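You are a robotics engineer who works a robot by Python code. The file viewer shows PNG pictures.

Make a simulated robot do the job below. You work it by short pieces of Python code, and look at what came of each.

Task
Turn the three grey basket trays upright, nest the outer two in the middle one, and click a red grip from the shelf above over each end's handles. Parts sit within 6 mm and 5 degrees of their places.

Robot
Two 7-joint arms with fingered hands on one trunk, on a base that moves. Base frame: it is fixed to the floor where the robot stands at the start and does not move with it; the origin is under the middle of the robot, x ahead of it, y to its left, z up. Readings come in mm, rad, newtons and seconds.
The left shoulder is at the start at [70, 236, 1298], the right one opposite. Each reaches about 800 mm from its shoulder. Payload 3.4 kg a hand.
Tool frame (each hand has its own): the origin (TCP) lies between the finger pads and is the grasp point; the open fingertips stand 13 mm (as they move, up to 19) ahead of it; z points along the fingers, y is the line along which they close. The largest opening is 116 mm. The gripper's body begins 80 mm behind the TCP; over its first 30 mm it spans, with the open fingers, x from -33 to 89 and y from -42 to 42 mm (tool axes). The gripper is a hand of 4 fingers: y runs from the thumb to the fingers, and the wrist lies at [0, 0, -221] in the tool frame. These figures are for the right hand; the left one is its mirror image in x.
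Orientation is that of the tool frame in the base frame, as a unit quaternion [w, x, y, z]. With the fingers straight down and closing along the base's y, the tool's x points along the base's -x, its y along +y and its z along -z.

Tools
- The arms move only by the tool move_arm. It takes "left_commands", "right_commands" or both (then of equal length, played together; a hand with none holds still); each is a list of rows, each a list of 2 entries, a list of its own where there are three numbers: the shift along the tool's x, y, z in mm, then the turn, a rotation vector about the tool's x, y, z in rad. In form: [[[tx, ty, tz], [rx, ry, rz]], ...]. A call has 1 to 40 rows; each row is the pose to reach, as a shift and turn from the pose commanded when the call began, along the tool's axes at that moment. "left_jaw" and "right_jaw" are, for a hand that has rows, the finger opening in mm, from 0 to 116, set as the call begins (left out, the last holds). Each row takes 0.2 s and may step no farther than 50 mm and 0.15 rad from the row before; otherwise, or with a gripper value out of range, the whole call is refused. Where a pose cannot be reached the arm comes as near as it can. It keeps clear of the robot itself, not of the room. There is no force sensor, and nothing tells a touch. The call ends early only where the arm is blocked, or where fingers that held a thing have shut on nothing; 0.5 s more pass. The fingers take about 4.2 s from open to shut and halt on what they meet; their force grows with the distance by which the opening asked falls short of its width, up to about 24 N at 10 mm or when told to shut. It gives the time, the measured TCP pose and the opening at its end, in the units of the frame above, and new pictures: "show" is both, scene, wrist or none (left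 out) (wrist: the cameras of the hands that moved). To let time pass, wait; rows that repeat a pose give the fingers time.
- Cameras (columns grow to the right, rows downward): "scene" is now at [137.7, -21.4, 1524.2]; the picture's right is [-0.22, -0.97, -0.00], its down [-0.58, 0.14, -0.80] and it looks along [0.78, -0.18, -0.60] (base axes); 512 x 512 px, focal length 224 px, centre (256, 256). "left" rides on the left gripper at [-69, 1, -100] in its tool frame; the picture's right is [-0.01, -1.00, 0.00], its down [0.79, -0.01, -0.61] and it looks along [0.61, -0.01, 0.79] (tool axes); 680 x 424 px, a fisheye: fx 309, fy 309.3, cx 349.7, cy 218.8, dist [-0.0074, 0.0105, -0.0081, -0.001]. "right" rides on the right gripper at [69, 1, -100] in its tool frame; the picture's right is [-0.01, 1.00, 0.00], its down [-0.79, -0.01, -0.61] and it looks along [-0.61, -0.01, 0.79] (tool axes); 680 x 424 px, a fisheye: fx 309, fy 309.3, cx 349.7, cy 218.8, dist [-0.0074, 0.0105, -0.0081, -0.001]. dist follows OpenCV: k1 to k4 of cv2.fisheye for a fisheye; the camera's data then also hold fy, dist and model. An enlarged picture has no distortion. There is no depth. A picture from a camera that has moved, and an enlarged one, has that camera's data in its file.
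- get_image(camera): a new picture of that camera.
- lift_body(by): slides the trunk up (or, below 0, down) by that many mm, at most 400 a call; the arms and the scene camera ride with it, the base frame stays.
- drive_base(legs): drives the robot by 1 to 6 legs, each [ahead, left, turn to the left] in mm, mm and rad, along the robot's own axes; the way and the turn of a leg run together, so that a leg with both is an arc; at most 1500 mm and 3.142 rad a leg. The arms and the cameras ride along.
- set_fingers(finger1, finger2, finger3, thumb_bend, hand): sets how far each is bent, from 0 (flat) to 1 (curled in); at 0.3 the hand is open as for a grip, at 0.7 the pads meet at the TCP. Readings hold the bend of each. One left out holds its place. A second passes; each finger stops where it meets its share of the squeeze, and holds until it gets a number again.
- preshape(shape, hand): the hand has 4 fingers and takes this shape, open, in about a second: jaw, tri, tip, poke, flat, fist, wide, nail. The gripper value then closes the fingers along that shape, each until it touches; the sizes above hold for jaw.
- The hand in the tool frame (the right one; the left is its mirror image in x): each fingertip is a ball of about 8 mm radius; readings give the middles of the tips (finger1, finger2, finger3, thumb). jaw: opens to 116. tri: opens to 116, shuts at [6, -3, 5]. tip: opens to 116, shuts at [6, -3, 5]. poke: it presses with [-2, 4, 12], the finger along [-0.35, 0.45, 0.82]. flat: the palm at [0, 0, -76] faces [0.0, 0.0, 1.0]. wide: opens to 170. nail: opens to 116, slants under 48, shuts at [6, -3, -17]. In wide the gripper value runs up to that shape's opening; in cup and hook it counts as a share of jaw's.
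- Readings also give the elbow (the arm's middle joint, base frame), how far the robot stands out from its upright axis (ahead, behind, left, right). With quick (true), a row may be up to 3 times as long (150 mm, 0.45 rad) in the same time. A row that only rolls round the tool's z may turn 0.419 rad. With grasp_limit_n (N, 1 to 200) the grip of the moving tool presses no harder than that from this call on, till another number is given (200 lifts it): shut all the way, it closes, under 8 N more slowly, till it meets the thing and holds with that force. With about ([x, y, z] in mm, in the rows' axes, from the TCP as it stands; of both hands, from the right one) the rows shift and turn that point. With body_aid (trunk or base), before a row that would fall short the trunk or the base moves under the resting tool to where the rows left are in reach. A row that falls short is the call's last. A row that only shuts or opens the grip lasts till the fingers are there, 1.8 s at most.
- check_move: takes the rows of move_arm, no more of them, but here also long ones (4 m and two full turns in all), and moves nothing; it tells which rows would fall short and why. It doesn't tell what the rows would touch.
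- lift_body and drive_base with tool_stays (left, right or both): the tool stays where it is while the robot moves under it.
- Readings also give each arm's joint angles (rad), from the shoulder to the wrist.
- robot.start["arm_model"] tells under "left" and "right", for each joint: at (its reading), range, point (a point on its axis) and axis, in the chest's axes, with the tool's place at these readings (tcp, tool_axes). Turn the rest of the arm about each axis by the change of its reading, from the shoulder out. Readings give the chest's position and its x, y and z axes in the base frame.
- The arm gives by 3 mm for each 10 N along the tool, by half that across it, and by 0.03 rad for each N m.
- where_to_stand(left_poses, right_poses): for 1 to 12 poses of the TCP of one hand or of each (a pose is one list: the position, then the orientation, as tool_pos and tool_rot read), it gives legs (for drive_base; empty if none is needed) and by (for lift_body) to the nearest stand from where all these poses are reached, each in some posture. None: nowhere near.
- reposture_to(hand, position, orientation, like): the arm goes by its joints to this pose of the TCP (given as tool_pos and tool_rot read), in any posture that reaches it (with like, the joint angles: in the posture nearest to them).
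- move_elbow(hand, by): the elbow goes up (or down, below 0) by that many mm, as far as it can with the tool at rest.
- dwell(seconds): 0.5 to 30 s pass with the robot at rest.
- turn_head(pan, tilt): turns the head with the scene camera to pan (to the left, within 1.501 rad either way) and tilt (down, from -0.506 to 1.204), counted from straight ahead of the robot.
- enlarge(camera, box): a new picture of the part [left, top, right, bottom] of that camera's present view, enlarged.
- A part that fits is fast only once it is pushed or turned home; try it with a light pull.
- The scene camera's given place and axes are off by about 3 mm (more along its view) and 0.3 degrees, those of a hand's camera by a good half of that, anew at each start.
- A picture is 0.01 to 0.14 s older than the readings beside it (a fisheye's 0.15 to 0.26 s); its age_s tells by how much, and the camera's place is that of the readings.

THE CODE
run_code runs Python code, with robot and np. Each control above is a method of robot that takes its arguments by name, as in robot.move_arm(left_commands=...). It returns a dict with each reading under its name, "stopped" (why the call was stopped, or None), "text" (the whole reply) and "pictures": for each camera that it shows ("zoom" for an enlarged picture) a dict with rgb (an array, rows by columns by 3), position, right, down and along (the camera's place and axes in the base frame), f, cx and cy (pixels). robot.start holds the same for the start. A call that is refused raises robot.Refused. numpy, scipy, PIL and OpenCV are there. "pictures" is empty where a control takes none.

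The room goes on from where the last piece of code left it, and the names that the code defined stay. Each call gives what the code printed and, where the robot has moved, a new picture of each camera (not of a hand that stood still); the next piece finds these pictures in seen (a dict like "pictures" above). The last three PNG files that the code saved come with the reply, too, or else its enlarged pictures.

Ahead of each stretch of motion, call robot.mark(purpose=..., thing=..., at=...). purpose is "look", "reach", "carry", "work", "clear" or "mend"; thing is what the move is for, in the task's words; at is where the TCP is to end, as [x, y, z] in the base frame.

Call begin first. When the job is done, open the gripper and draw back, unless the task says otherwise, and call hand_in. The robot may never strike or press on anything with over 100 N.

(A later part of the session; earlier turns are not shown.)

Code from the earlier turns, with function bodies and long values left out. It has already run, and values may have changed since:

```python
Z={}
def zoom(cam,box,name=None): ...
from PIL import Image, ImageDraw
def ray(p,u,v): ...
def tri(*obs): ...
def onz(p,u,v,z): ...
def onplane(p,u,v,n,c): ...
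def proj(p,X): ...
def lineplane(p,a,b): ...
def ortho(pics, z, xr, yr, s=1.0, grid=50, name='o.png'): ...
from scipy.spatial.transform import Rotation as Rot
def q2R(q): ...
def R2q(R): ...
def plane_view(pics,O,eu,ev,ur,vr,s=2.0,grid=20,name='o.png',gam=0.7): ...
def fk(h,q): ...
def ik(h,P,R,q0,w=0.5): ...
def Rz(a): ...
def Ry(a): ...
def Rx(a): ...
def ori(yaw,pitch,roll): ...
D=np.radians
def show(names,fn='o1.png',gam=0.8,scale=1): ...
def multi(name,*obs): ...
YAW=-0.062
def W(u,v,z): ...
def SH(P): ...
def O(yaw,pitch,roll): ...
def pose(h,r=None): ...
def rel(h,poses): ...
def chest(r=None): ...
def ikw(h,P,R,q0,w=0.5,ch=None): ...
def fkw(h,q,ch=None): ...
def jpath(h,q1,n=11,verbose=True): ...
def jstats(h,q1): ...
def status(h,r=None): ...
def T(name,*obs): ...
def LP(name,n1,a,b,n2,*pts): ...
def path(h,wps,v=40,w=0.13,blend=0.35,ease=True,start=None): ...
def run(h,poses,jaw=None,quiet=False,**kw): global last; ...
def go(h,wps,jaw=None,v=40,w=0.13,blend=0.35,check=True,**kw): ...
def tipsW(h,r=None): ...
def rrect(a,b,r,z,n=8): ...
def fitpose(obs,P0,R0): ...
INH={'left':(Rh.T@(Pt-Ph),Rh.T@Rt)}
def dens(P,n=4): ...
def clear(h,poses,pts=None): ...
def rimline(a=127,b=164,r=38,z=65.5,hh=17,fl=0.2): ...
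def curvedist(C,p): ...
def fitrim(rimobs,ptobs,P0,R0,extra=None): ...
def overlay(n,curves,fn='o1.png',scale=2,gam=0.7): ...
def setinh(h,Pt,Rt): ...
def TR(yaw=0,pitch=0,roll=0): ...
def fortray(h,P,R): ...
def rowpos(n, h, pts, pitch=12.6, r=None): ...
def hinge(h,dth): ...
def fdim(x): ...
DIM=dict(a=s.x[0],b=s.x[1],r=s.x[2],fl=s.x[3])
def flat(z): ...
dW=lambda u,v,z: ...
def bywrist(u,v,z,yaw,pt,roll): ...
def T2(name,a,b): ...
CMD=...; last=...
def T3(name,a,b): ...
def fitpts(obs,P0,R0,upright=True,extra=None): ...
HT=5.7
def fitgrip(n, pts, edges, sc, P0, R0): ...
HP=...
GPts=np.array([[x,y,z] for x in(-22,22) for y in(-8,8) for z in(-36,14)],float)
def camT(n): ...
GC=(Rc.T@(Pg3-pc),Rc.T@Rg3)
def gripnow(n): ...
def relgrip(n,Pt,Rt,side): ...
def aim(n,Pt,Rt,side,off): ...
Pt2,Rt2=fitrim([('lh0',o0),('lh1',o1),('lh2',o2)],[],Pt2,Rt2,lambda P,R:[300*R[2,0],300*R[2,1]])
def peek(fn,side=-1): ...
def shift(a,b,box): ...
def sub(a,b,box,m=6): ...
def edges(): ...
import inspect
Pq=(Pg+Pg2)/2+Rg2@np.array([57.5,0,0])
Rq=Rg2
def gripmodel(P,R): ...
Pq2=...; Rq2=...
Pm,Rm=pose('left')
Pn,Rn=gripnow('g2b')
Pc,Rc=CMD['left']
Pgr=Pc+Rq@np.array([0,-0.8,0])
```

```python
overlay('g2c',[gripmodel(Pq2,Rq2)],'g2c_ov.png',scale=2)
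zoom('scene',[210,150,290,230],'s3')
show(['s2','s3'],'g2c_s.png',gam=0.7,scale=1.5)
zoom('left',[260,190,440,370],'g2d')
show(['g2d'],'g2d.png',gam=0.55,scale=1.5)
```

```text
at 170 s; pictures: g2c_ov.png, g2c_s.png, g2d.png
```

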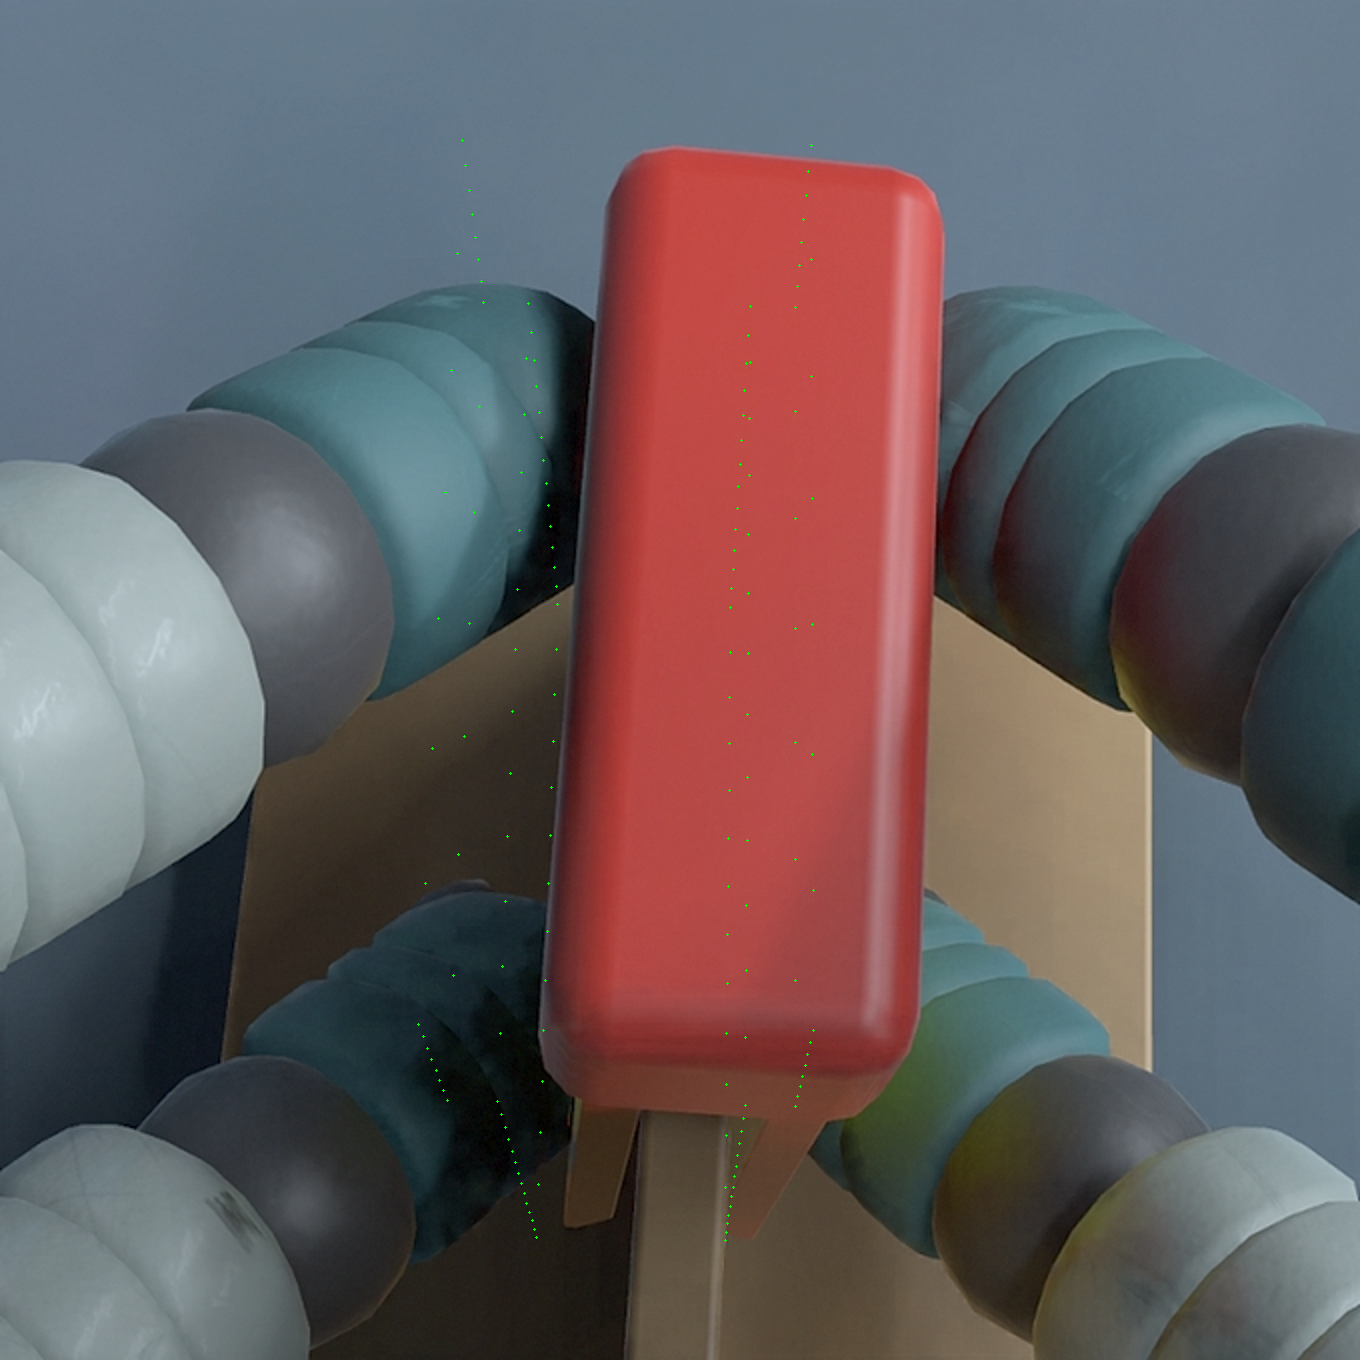

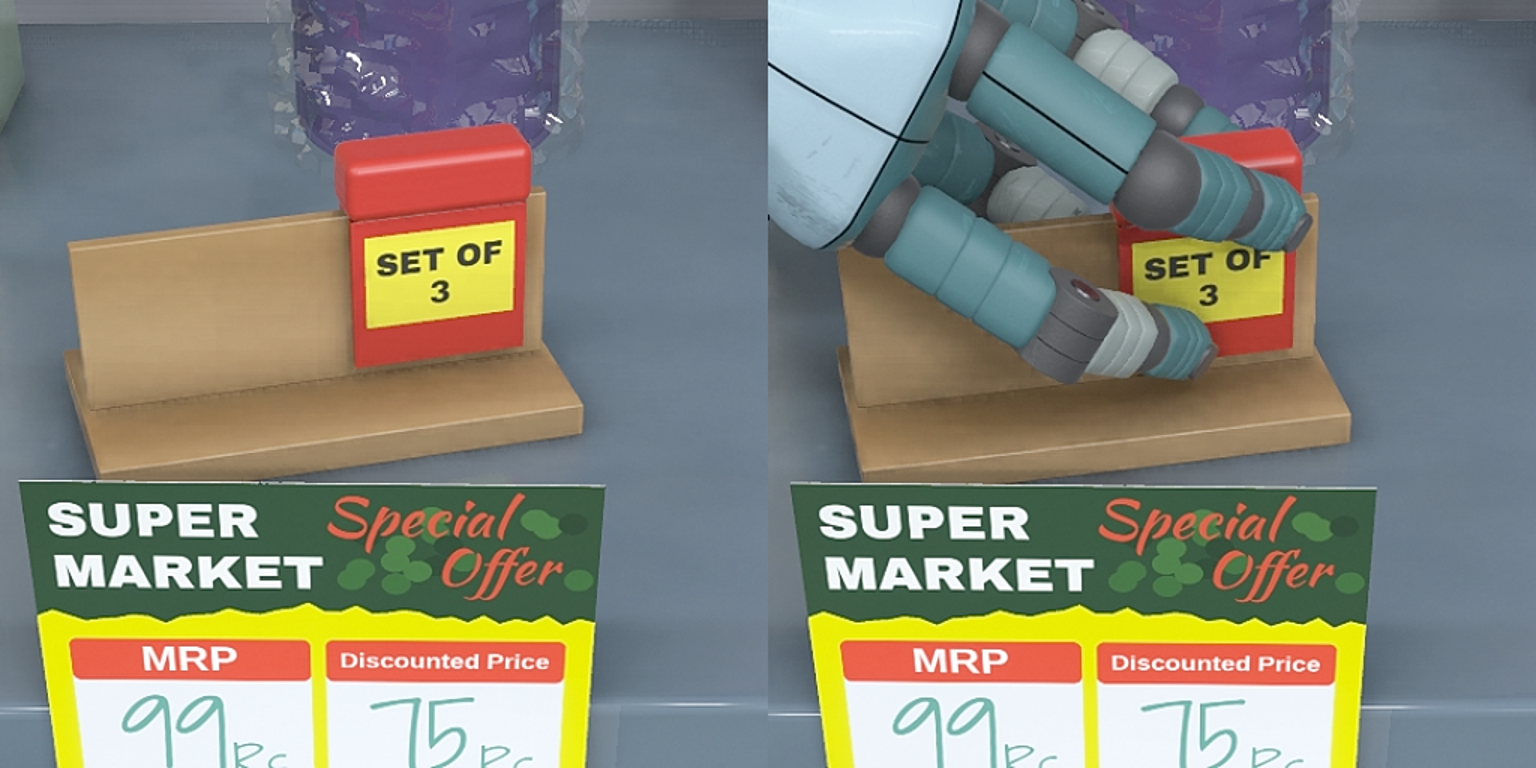

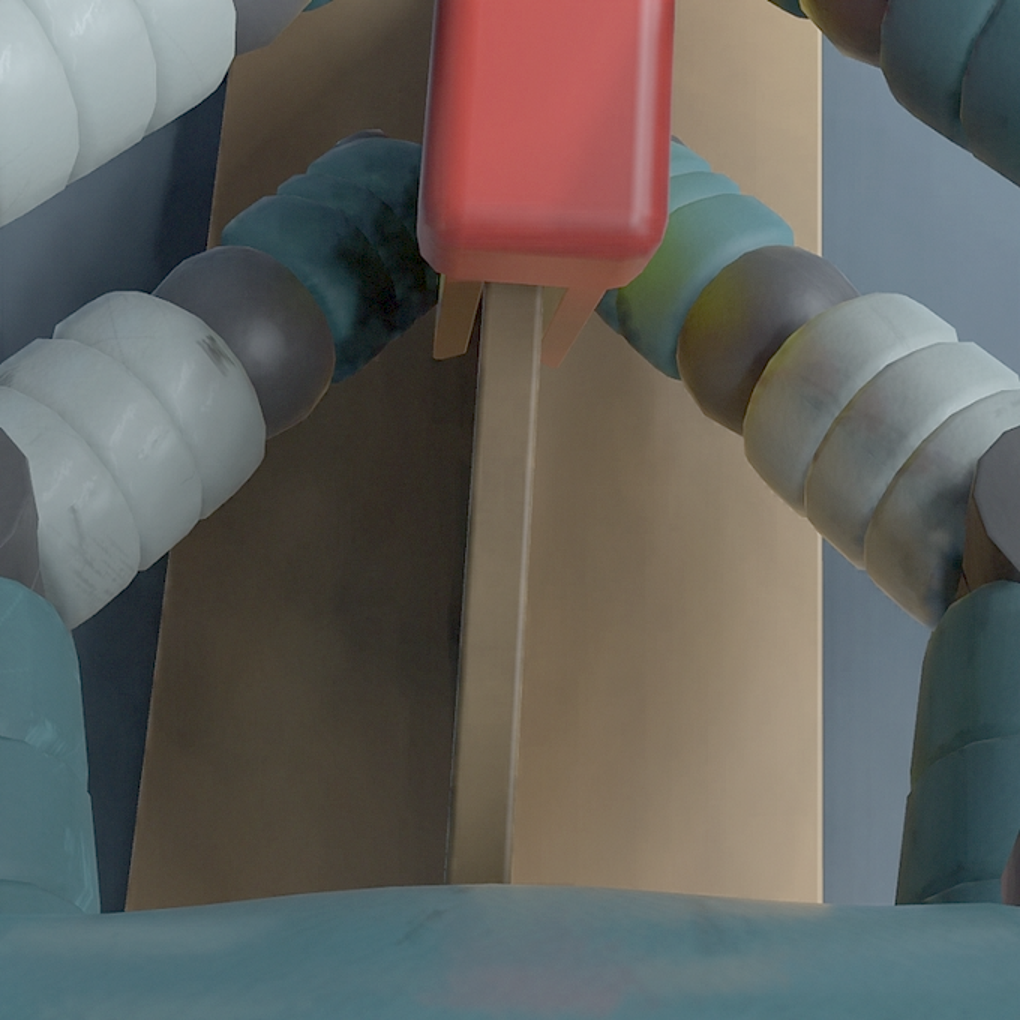

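```python
Pb,Rb=fitgrip('g2b',[([-21,HT,-36],(583,1189)),([-21,-HT,-36],(769,1191)),([-21,HT,0],(563,1045)),([-21,-HT,0],(802,1049))],[(1,(531,200)),(1,(501,920)),(-1,(863,200)),(-1,(869,920))],2,Pq2,Rq2)
Pc_,Rc_=fitgrip('g2c',[([-21,HT,-36],(565,1227)),([-21,-HT,-36],(751,1237)),([-21,HT,0],(583,1099)),([-21,-HT,0],(826,1119))],[(1,(603,230)),(1,(543,1000)),(-1,(944,250)),(-1,(920,1000))],2,Pb,Rb)
print(SH(Pb),Rot.from_matrix(Rb).as_euler('ZYX',degrees=True))
print(SH(Pc_),Rot.from_matrix(Rc_).as_euler('ZYX',degrees=True))
for n,P_,R_ in (('g2b',Pb,Rb),('g2c',Pc_,Rc_)):
    pc,Rcam=camT(n);print(n,Rcam.T@(P_-pc),Rot.from_matrix(GC[1].T@Rcam.T@R_).as_euler('ZYX',degrees=True))
print(GC[0])
```

```text
d [ 2.2 -1.9 -0.1] [ 0.1 -0.2 -0.1] half 7.9220067989403224 res [ 0.   0.  -0.   0.1 -0.1 -0.1  0.1 -0.   0.  -0.  -0.  -0.  -0.  -0.1]
d [-2.2 -3.  -0.1] [ 3.7 -0.3 -2.6] half 7.979027251300174 res [-0.1  0.  -0.   0.2  0.  -0.1  0.2 -0.1 -0.   0.1  0.   0.  -0.  -0.2]
[ 140.  -157.8 1295.6] [-78.6  -0.3  -0. ]
[ 136.5 -156.4 1295.5] [-81.1  -0.5   3.7]
g2b [  0.5 -14.2 116.9] [-0.5  0.3  2.2]
g2c [  2.6 -11.4 114.8] [-3.1  0.2  5.9]
[ -0.8 -13.6 116.8]
at 170 s; pictures: none, as the robot has not moved
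```

```python
Pc,Rc=CMD['left']
piv=Pc_+Rc_@np.array([0,0,-16.])+(Pc-pose('left')[0])
def liftpose(t,dz):
    dR=Rot.from_rotvec(Rc_[:,0]*D(-3.5)*t).as_matrix();return (piv+dR@(Pc-piv)+np.array([0,0,dz]),dR@Rc)
seatL=Pt2+Rt2@np.array([0,164.4,84.5])
robot.mark(purpose='carry',thing='second red grip, to the left handles',at=[float(x) for x in seatL+dW(-5,0,-8)])
run('left',[liftpose(0.5,1.5),liftpose(1,5),liftpose(1,11),liftpose(1,16)])
zoom('scene',[210,140,290,220],'s4');zoom('left',[260,190,440,370],'g2e')
show(['s4','g2e'],'g2e.png',gam=0.65,scale=1.2)
```

```text
left t 171.7 stopped None SH [ 138.6 -151.  1303.5] err [1.8 0.8 0.6] roterr [ 0.1 -0.2  0.2] w 18.4
  q [1.325, 0.169, -0.464, 1.086, 1.361, -1.553, 0.983] elbow [-140.  113. 1256.] chest [30.5, -395.2, 1298.5] bend [0.7, 0.7, 0.68, 0.61]
  tips [[-19.3, 9.1, 3.5], [18.7, 9.4, 3.7], [19.5, -12.3, 3.9], [-18.8, -17.3, 3.0]]
at 172 s; pictures: scene, left, g2e.png
```

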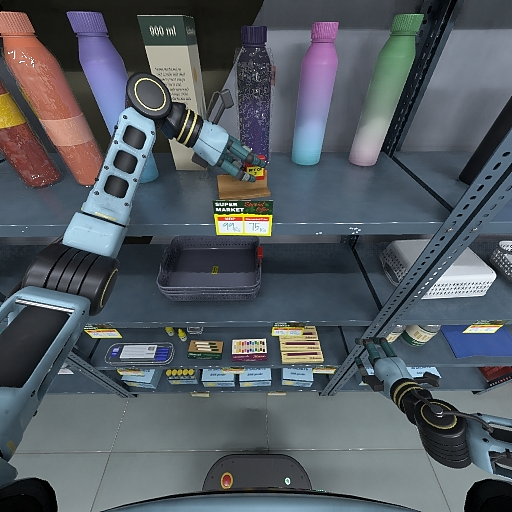

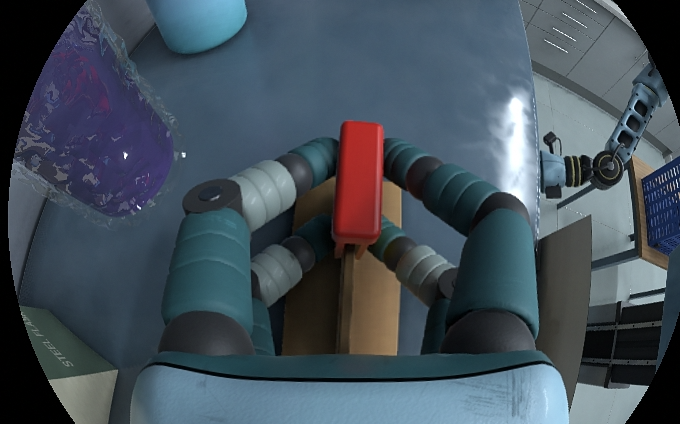

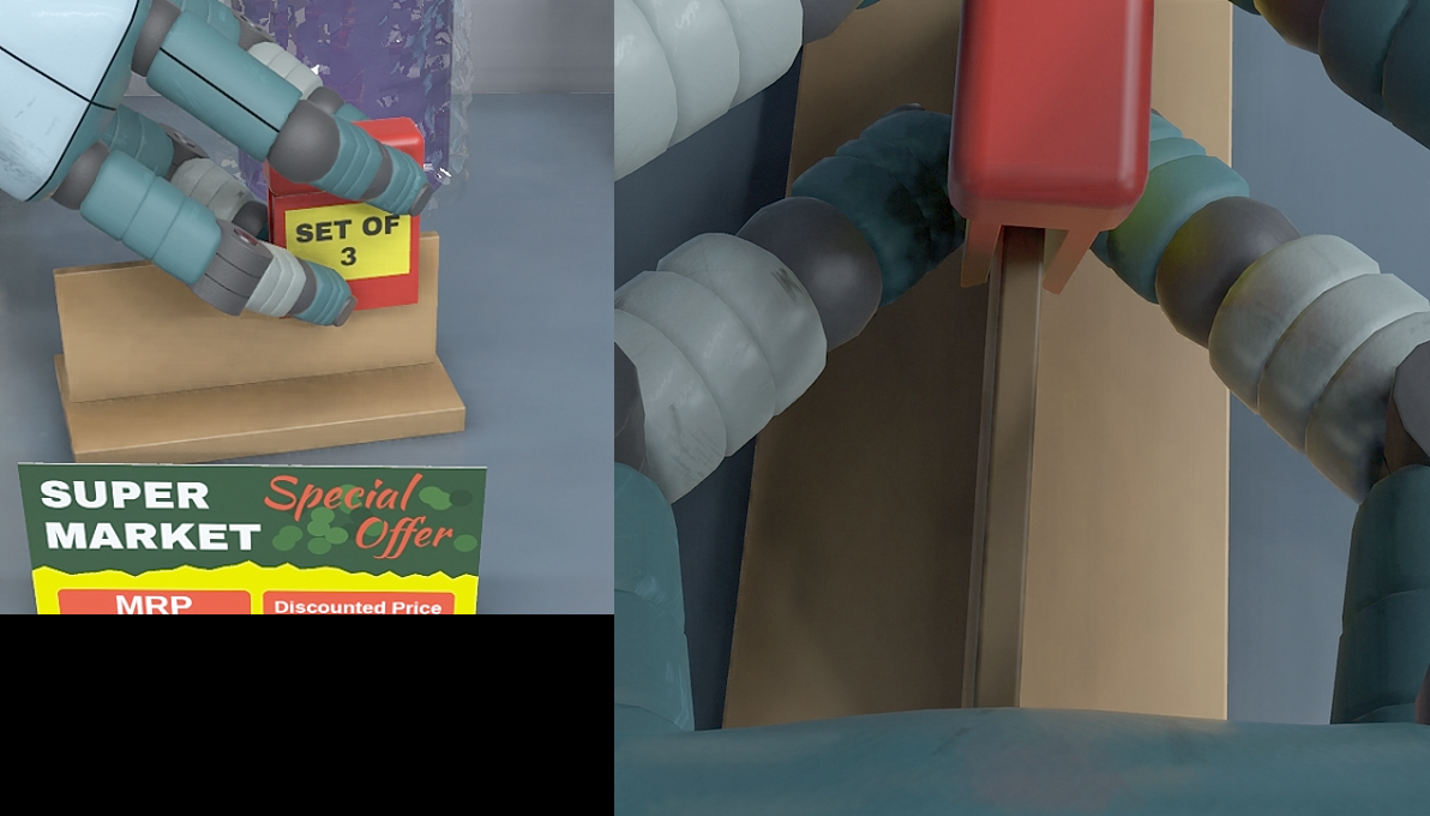

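```python
GC1=GC;INH1=INH['left']
pc,Rcam=camT('g2c');GC=(Rcam.T@(Pc_-pc),Rcam.T@Rc_)
Z['lh0']=robot.get_image(camera='left')['pictures']['left']
Pn,Rn=gripnow('lh0');Pm,Rm=pose('left');INH['left']=(Rm.T@(Pn-Pm),Rm.T@Rn);print(INH['left'][0],SH(Pn),Rot.from_matrix(Rn).as_euler('ZYX',degrees=True))
lift=[liftpose(1,z) for z in (22,31,41,52)]
print(SH(seatL),Rot.from_matrix(Rz(-YAW)@Rt2).as_euler('ZYX',degrees=True))
over=fortray('left',seatL+dW(-45,0,52),TR(0.2))
wps=[(lift[-1][0]+dW(-15,0,22),lift[-1][1]),(W(-62,-160,1372),O(-55,25,-90)),(W(-70,-150,1190),O(-32,20,-90)),(W(-35,20,1035),O(-8,26,-90)),(W(60,135,1025),O(0,33,-92)),over]
ps=lift+path('left',wps,v=40,start=lift[-1])
print(len(ps))
gp=INH['left'][0]+GPts@INH['left'][1].T
sh=W(-411,84,1298)
for p in ps:
    c=clear('left',[p],np.vstack([HP,gp]));wr=p[0]+p[1]@np.array([0,0,-221]);print(SH(p[0]).round(),SH(wr).round(),round(np.linalg.norm(wr-sh)),{k:c[k] for k in ('upper','tagU','trayM')})
print(robot.check_move(left_commands=rel('left',ps))['text'][:600])
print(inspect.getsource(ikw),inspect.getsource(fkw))
```

```text
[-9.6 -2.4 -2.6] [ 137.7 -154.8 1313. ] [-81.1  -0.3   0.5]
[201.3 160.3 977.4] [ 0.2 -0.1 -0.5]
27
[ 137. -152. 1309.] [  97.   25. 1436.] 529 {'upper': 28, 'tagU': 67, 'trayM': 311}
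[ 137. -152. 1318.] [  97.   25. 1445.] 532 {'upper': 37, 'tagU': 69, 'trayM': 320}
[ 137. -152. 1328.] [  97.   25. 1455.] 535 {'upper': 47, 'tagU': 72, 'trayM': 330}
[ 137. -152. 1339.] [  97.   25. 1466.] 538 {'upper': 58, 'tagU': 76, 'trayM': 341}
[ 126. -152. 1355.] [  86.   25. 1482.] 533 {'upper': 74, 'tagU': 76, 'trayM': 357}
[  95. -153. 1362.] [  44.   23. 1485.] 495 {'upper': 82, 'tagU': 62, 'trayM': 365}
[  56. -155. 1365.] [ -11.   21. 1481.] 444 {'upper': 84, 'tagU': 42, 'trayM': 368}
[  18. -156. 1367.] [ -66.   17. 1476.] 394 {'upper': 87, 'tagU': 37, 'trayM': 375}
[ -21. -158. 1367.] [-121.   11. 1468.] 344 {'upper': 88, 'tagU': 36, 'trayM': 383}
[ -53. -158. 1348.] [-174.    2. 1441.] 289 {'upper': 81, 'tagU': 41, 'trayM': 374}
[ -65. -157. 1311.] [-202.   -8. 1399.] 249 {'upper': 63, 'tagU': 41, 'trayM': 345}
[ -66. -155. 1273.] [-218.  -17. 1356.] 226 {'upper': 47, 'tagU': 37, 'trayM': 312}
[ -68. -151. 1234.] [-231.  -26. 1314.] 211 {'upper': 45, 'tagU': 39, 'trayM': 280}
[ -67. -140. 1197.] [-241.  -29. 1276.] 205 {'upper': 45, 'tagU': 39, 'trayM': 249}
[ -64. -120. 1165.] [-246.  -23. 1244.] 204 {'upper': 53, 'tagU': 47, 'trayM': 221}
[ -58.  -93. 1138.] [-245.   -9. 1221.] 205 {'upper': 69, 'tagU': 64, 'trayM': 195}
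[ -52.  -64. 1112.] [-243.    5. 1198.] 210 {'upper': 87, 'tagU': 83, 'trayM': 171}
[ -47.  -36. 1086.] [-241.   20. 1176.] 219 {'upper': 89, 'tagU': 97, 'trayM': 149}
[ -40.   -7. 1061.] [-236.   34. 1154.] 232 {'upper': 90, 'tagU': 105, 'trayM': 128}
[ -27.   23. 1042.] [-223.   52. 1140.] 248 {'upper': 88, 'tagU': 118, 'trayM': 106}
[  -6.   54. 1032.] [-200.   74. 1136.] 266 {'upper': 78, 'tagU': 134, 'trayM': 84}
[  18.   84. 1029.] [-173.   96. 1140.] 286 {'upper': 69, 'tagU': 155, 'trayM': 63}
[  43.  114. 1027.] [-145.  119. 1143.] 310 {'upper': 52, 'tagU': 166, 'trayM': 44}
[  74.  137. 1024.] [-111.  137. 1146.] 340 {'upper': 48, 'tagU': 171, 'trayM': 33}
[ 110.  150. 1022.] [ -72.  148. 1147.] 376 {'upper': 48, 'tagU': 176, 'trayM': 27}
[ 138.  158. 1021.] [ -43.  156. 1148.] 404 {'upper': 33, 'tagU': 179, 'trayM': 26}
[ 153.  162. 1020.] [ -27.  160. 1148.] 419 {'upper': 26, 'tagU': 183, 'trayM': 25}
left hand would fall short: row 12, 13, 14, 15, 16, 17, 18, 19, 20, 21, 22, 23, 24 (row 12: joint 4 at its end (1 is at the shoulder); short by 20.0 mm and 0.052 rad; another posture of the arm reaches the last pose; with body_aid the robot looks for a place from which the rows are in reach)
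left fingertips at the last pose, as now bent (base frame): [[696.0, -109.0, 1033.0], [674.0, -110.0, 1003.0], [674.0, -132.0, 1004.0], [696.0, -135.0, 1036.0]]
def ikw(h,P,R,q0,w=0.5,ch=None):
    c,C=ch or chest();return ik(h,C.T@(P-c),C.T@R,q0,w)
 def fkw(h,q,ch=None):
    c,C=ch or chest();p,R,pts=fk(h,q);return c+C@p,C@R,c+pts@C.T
at 172 s; pictures: scene
```

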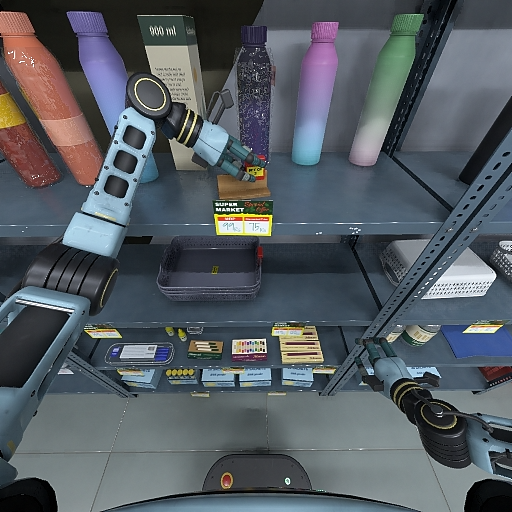

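```python
print([j['range'] for j in robot.start['arm_model']['left']['joints']] if 'joints' in robot.start['arm_model']['left'] else robot.start['arm_model']['left'].keys())
def trypath(wps,verbose=False):
    ps=lift+path('left',wps,v=40,start=lift[-1])
    q=np.array(last['left_joint angles']);m=1e9
    for p in ps:
        c=clear('left',[p],np.vstack([HP,gp]));wr=p[0]+p[1]@np.array([0,0,-221]);m=min(m,np.linalg.norm(wr-sh))
        if verbose:
            r=ikw('left',p[0],p[1],q);q=np.array(r[0] if isinstance(r,tuple) else r);pts=fkw('left',q)[2]
            print(SH(p[0]).round(),SH(wr).round(),round(np.linalg.norm(wr-sh)),[c[k] for k in ('upper','tagU','trayM')],np.round(q,2).tolist(),SH(pts[3]).round())
    print(len(ps),round(m),clear('left',ps,np.vstack([HP,gp])))
    print(robot.check_move(left_commands=rel('left',ps))['text'][:300]);return ps
wA=[(lift[-1][0]+dW(-15,2,22),lift[-1][1]),(W(-72,-90,1368),O(-66,28,-90)),(W(-80,-20,1190),O(-55,25,-90)),(W(-40,60,1030),O(-32,28,-92)),(W(60,135,1022),O(-8,33,-94)),over]
psA=trypath(wA,True)
```

```text
dict_keys(['at', 'range', 'point', 'axis', 'slides', 'tcp', 'tool_axes'])
[ 137. -152. 1309.] [  97.   25. 1436.] 529 [28, 67, 311] [1.34, 0.15, -0.47, 1.05, 1.36, -1.55, 0.98] [-138.  111. 1262.]
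[ 137. -152. 1318.] [  97.   25. 1445.] 532 [37, 69, 320] [1.37, 0.15, -0.46, 1.03, 1.37, -1.56, 0.98] [-137.  109. 1269.]
[ 137. -152. 1328.] [  97.   25. 1455.] 535 [47, 72, 330] [1.4, 0.14, -0.46, 1.01, 1.37, -1.57, 0.98] [-136.  107. 1276.]
[ 137. -152. 1339.] [  97.   25. 1466.] 538 [58, 76, 341] [1.43, 0.13, -0.46, 0.98, 1.37, -1.58, 0.98] [-135.  105. 1286.]
[ 126. -150. 1355.] [  86.   26. 1482.] 533 [74, 76, 357] [1.44, 0.14, -0.45, 1.03, 1.38, -1.61, 1.03] [-136.  108. 1289.]
[  96. -142. 1362.] [  50.   35. 1486.] 500 [81, 62, 364] [1.35, 0.21, -0.42, 1.27, 1.39, -1.63, 1.17] [-140.  127. 1265.]
[  58. -130. 1363.] [   5.   48. 1483.] 457 [83, 42, 366] [1.25, 0.28, -0.38, 1.54, 1.4, -1.64, 1.31] [-148.  147. 1239.]
[  21. -119. 1365.] [ -40.   60. 1480.] 414 [84, 35, 371] [1.16, 0.34, -0.33, 1.76, 1.41, -1.65, 1.43] [-158.  164. 1219.]
[ -16. -107. 1366.] [ -85.   72. 1476.] 372 [86, 34, 380] [1.09, 0.39, -0.27, 1.96, 1.42, -1.67, 1.55] [-169.  178. 1203.]
[ -51.  -92. 1356.] [-128.   86. 1462.] 327 [86, 42, 381] [0.98, 0.44, -0.19, 2.15, 1.44, -1.67, 1.64] [-185.  194. 1183.]
[ -71.  -75. 1328.] [-158.  101. 1430.] 286 [77, 55, 362] [0.8, 0.49, -0.09, 2.32, 1.42, -1.66, 1.66] [-214.  208. 1150.]
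[ -75.  -60. 1292.] [-170.  113. 1392.] 260 [66, 48, 332] [0.59, 0.51, 0.0, 2.42, 1.38, -1.62, 1.59] [-251.  215. 1116.]
[ -77.  -46. 1256.] [-179.  124. 1353.] 242 [60, 51, 301] [0.37, 0.5, 0.09, 2.49, 1.33, -1.57, 1.49] [-295.  216. 1086.]
[ -78.  -31. 1220.] [-188.  135. 1315.] 230 [54, 58, 271] [0.17, 0.51, 0.17, 2.51, 1.31, -1.48, 1.37] [-341.  221. 1070.]
[ -75.  -16. 1184.] [-195.  144. 1279.] 225 [53, 69, 241] [-0.02, 0.51, 0.22, 2.51, 1.28, -1.37, 1.26] [-386.  223. 1063.]
[ -69.    1. 1149.] [-200.  151. 1245.] 228 [58, 89, 212] [-0.2, 0.49, 0.26, 2.51, 1.21, -1.26, 1.18] [-428.  220. 1060.]
[ -61.   18. 1115.] [-203.  156. 1213.] 236 [76, 115, 182] [-0.33, 0.43, 0.27, 2.51, 1.11, -1.18, 1.14] [-461.  206. 1057.]
[ -53.   35. 1080.] [-205.  160. 1181.] 249 [75, 145, 152] [-0.4, 0.38, 0.26, 2.46, 1.03, -1.09, 1.09] [-482.  193. 1057.]
[ -41.   54. 1048.] [-203.  162. 1151.] 266 [80, 158, 123] [-0.44, 0.33, 0.24, 2.4, 0.95, -1.01, 1.07] [-492.  180. 1054.]
[ -18.   76. 1030.] [-190.  164. 1137.] 284 [79, 169, 94] [-0.39, 0.28, 0.23, 2.32, 0.82, -0.99, 1.14] [-482.  166. 1046.]
[  10.   97. 1026.] [-169.  163. 1138.] 301 [69, 179, 67] [-0.29, 0.24, 0.21, 2.26, 0.67, -1.02, 1.25] [-457.  154. 1037.]
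[  38.  119. 1024.] [-144.  162. 1140.] 319 [55, 195, 44] [-0.18, 0.19, 0.2, 2.18, 0.52, -1.05, 1.35] [-428.  142. 1030.]
[  72.  137. 1022.] [-111.  161. 1143.] 346 [50, 188, 30] [-0.04, 0.16, 0.18, 2.07, 0.38, -1.08, 1.43] [-392.  133. 1028.]
[ 110.  149. 1021.] [ -73.  160. 1146.] 379 [50, 185, 26] [0.1, 0.15, 0.16, 1.93, 0.29, -1.08, 1.49] [-354.  128. 1033.]
[ 138.  158. 1020.] [ -43.  160. 1147.] 405 [34, 183, 25] [0.21, 0.14, 0.15, 1.81, 0.23, -1.07, 1.52] [-326.  125. 1039.]
[ 153.  162. 1020.] [ -27.  160. 1148.] 419 [26, 183, 25] [0.26, 0.13, 0.14, 1.74, 0.2, -1.07, 1.54] [-312.  123. 1044.]
26 225 {'shelf': 122, 'upper': 26, 'tagU': 34, 'tagL': 181, 'tagR': 285, 'postL': 323, 'postR': 359, 'chest': 132, 'postL2': 359, 'postR2': 387, 'tagUL': 219, 'trayM': 25, 'trayM2': 41}
left hand would fall short: row 14, 15, 16, 17, 18 (row 14: joint 4 at its end (1 is at the shoulder); short by 19.0 mm and 0.017 rad; another posture of the arm reaches the last pose; with body_aid the robot looks for a place from which the rows are in reach)
left fingertips at the last pose, as no
at 172 s; pictures: scene
```

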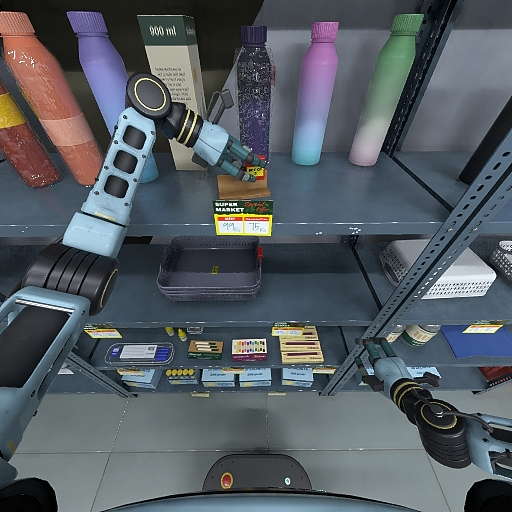

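```python
print(robot.start['arm_model']['left']['range'])
wA=[(lift[-1][0]+dW(-15,2,22),lift[-1][1]),(W(-68,-75,1368),O(-72,28,-90)),(W(-74,0,1190),O(-68,24,-90)),(W(-35,70,1030),O(-42,28,-92)),(W(60,135,1022),O(-12,32,-94)),over]
psA=trypath(wA,True)
```

```text
[[-1.15192, 2.96706], [-0.40143, 2.56563], [-2.56563, 2.56563], [0.03491, 2.51327], [-2.86234, 2.86234], [-2.00713, 2.00713], [-3.00197, 3.00197]]
[ 137. -152. 1309.] [  97.   25. 1436.] 529 [28, 67, 311] [1.34, 0.15, -0.47, 1.05, 1.36, -1.55, 0.98] [-138.  111. 1262.]
[ 137. -152. 1318.] [  97.   25. 1445.] 532 [37, 69, 320] [1.37, 0.15, -0.46, 1.03, 1.37, -1.56, 0.98] [-137.  109. 1269.]
[ 137. -152. 1328.] [  97.   25. 1455.] 535 [47, 72, 330] [1.4, 0.14, -0.46, 1.01, 1.37, -1.57, 0.98] [-136.  107. 1276.]
[ 137. -152. 1339.] [  97.   25. 1466.] 538 [58, 76, 341] [1.43, 0.13, -0.46, 0.98, 1.37, -1.58, 0.98] [-135.  105. 1286.]
[ 126. -150. 1355.] [  86.   26. 1482.] 533 [74, 76, 357] [1.44, 0.14, -0.45, 1.03, 1.38, -1.61, 1.03] [-136.  108. 1289.]
[  97. -140. 1362.] [  54.   38. 1486.] 504 [81, 63, 364] [1.36, 0.21, -0.42, 1.25, 1.4, -1.64, 1.15] [-139.  126. 1267.]
[  61. -126. 1363.] [  14.   54. 1483.] 465 [83, 43, 366] [1.26, 0.28, -0.37, 1.49, 1.42, -1.66, 1.26] [-148.  147. 1242.]
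[  25. -112. 1365.] [ -26.   70. 1480.] 426 [84, 34, 371] [1.17, 0.34, -0.32, 1.7, 1.46, -1.67, 1.36] [-158.  164. 1222.]
[ -11.  -97. 1366.] [ -65.   86. 1477.] 389 [85, 34, 378] [1.09, 0.39, -0.25, 1.88, 1.49, -1.69, 1.44] [-169.  179. 1205.]
[ -44.  -81. 1358.] [-103.  104. 1464.] 351 [84, 38, 380] [0.99, 0.44, -0.16, 2.05, 1.54, -1.7, 1.51] [-185.  194. 1185.]
[ -65.  -62. 1332.] [-128.  124. 1434.] 316 [75, 50, 364] [0.82, 0.48, -0.05, 2.2, 1.56, -1.69, 1.49] [-211.  207. 1153.]
[ -70.  -45. 1298.] [-137.  141. 1396.] 297 [60, 48, 334] [0.63, 0.49, 0.05, 2.28, 1.55, -1.67, 1.41] [-244.  212. 1120.]
[ -72.  -30. 1262.] [-141.  156. 1358.] 286 [51, 52, 303] [0.44, 0.48, 0.15, 2.32, 1.54, -1.66, 1.29] [-280.  212. 1092.]
[ -72.  -15. 1227.] [-146.  171. 1320.] 280 [47, 62, 273] [0.27, 0.45, 0.23, 2.34, 1.52, -1.64, 1.16] [-317.  207. 1070.]
[ -70.   -0. 1191.] [-151.  183. 1283.] 278 [41, 73, 243] [0.11, 0.41, 0.29, 2.35, 1.48, -1.61, 1.05] [-353.  200. 1055.]
[ -65.   15. 1156.] [-159.  192. 1249.] 279 [43, 94, 213] [-0.02, 0.37, 0.34, 2.35, 1.42, -1.56, 0.95] [-386.  191. 1046.]
[ -57.   30. 1121.] [-166.  197. 1217.] 282 [63, 118, 183] [-0.13, 0.32, 0.36, 2.34, 1.33, -1.49, 0.88] [-414.  180. 1041.]
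[ -49.   45. 1087.] [-172.  200. 1185.] 288 [62, 146, 156] [-0.21, 0.27, 0.37, 2.31, 1.25, -1.4, 0.83] [-437.  167. 1038.]
[ -38.   62. 1054.] [-176.  200. 1156.] 298 [68, 168, 126] [-0.27, 0.22, 0.36, 2.27, 1.16, -1.31, 0.8] [-453.  154. 1036.]
[ -21.   78. 1034.] [-174.  198. 1139.] 307 [74, 177, 100] [-0.27, 0.18, 0.35, 2.23, 1.05, -1.23, 0.83] [-455.  143. 1034.]
[  -1.   93. 1027.] [-165.  194. 1135.] 314 [72, 183, 78] [-0.23, 0.15, 0.34, 2.2, 0.92, -1.19, 0.91] [-445.  133. 1030.]
[  21.  108. 1025.] [-153.  187. 1137.] 322 [61, 191, 58] [-0.18, 0.11, 0.32, 2.17, 0.77, -1.16, 1.01] [-430.  123. 1027.]
[  43.  123. 1023.] [-137.  180. 1138.] 331 [54, 202, 41] [-0.11, 0.07, 0.3, 2.13, 0.62, -1.14, 1.11] [-412.  111. 1025.]
[  73.  138. 1022.] [-110.  172. 1140.] 351 [50, 196, 31] [-0.01, 0.03, 0.28, 2.05, 0.45, -1.13, 1.21] [-383.  101. 1025.]
[ 110.  150. 1021.] [ -73.  166. 1144.] 381 [50, 189, 26] [0.13, 0.01, 0.26, 1.92, 0.3, -1.12, 1.3] [-347.   94. 1031.]
[ 138.  158. 1020.] [ -43.  162. 1147.] 405 [34, 185, 25] [0.23, 0.0, 0.25, 1.8, 0.2, -1.1, 1.36] [-319.   90. 1039.]
[ 153.  162. 1020.] [ -27.  160. 1148.] 419 [26, 183, 25] [0.29, -0.0, 0.24, 1.74, 0.15, -1.09, 1.4] [-305.   89. 1044.]
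27 278 {'shelf': 122, 'upper': 26, 'tagU': 34, 'tagL': 179, 'tagR': 292, 'postL': 306, 'postR': 359, 'chest': 164, 'postL2': 338, 'postR2': 387, 'tagUL': 218, 'trayM': 25, 'trayM2': 41}
every row is in reach
left fingertips at the last pose, as now bent (base frame): [[696.0, -109.0, 1033.0], [674.0, -110.0, 1003.0], [674.0, -132.0, 1004.0], [696.0, -135.0, 1036.0]]
at 172 s; pictures: scene
```

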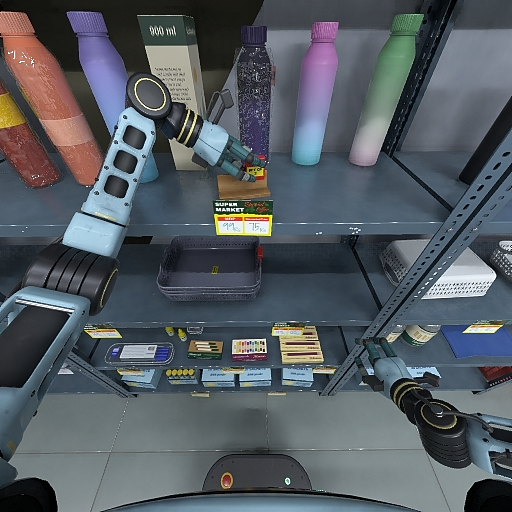

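```python
run('left',psA)
Z['lA']=robot.get_image(camera='left')['pictures']['left']
zoom('left',[290,105,410,275],'g2f')
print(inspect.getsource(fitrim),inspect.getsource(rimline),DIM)
overlay('lA',[Pt2+rimline(**DIM)@Rt2.T],'lA_ov.png',scale=2,gam=0.55)
```

```text
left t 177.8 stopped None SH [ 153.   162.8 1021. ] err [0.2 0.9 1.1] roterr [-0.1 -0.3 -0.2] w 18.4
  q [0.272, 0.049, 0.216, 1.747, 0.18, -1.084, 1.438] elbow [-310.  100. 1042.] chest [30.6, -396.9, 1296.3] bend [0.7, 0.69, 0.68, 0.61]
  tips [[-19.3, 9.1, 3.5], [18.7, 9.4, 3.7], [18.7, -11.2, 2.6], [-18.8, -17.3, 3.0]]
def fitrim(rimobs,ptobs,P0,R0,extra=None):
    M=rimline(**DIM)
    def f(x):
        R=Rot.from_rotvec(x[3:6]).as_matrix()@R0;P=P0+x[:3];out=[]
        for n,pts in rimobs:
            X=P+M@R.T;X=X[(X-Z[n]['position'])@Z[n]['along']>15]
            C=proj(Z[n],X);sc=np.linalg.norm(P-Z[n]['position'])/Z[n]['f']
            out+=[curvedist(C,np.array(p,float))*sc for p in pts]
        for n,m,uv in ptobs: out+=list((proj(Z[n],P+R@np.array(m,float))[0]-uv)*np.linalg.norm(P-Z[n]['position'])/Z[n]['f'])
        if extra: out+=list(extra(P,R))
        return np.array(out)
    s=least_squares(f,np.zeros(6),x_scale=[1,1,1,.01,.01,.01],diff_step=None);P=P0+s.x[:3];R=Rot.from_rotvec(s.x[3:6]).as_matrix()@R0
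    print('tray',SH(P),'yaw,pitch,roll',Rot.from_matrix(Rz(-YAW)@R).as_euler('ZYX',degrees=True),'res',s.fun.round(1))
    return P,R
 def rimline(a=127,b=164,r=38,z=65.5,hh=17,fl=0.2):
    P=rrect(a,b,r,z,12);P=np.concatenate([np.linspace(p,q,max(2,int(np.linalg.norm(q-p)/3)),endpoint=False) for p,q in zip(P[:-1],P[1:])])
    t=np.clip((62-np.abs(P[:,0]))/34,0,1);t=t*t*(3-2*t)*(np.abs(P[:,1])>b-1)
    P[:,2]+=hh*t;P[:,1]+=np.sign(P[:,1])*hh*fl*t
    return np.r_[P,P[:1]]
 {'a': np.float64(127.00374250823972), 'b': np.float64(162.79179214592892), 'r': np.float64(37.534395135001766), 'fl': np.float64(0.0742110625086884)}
at 178 s; pictures: scene, left, lA_ov.png
```

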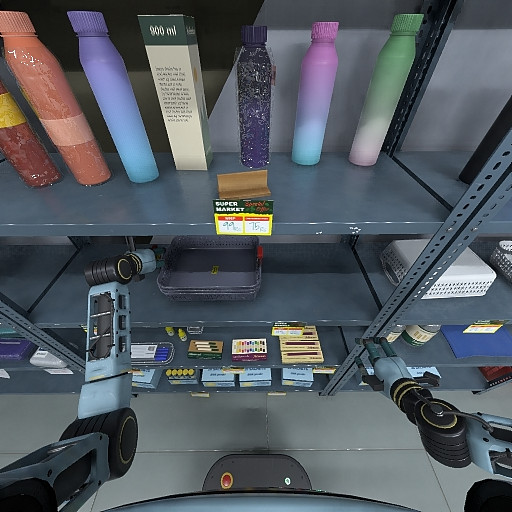

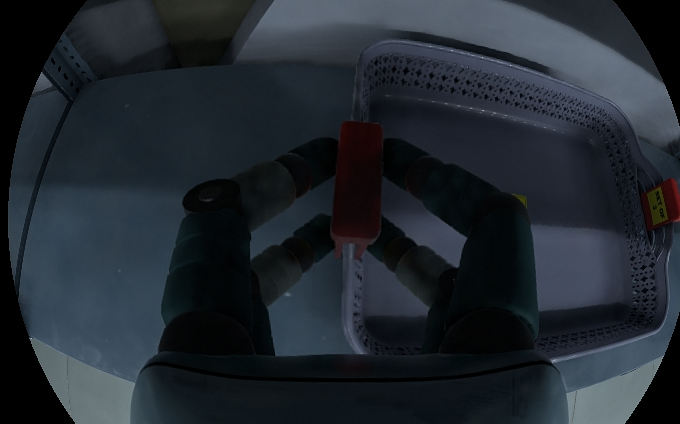

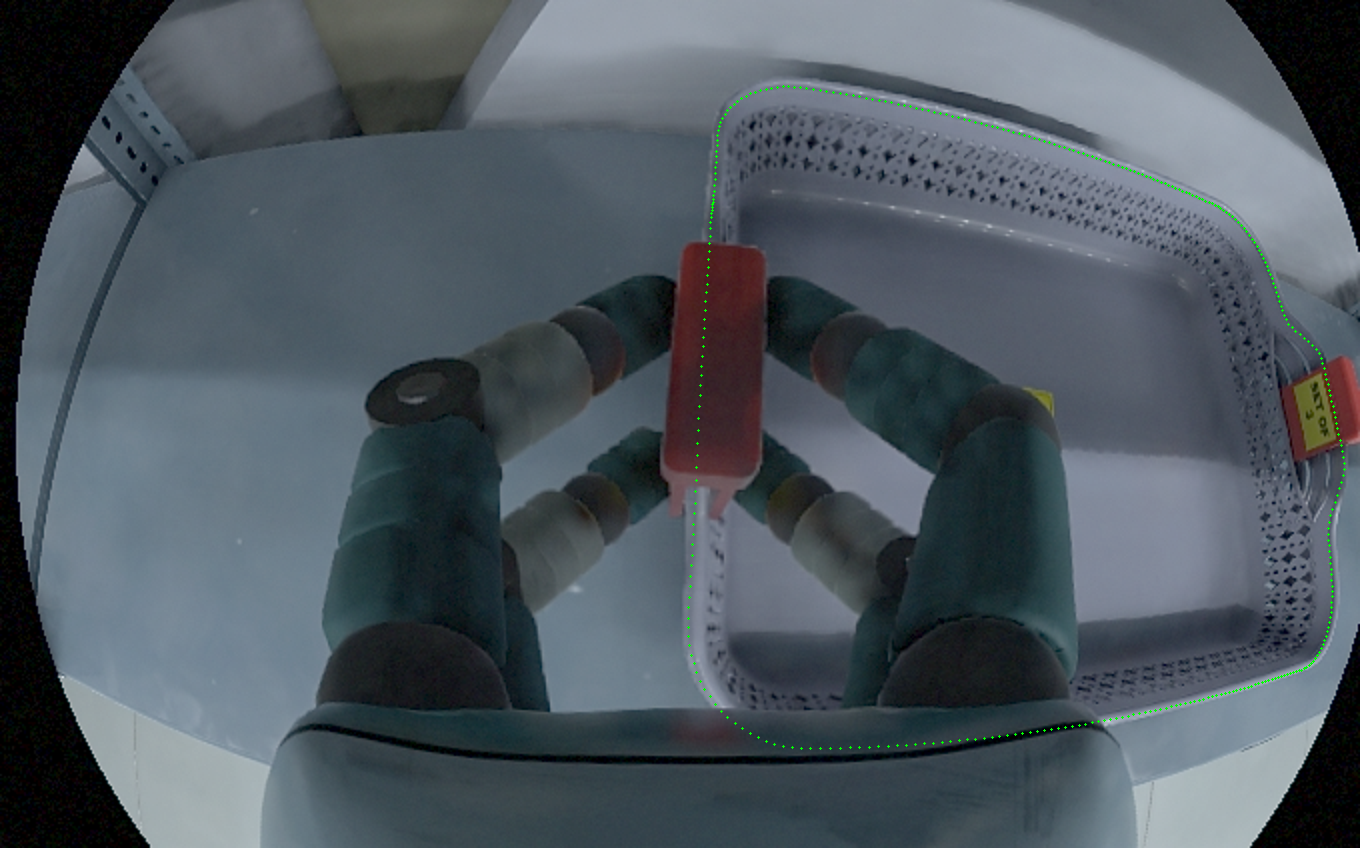

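```python
zoom('left',[335,25,455,145],'fa');zoom('left',[545,60,665,180],'fb');zoom('left',[555,250,675,370],'fc');zoom('left',[305,235,425,355],'fd')
rim=[Pt2+rimline(**DIM)@Rt2.T]
ims=[overlay(n,rim,None,scale=1,gam=0.55) for n in ('fa','fb','fd','fc')]
print([i.size for i in ims])
I=Image.new('RGB',(1360,1360))
for k,i in enumerate(ims): I.paste(i,(680*(k%2),680*(k//2)))
I.save('rimL.png')
Pn,Rn=gripnow('g2f');overlay('g2f',[gripmodel(Pn,Rn)],'g2f.png',scale=2,gam=0.55)
```

```text
[(680, 680), (680, 680), (680, 680), (680, 680)]
at 178 s; pictures: rimL.png, g2f.png
```

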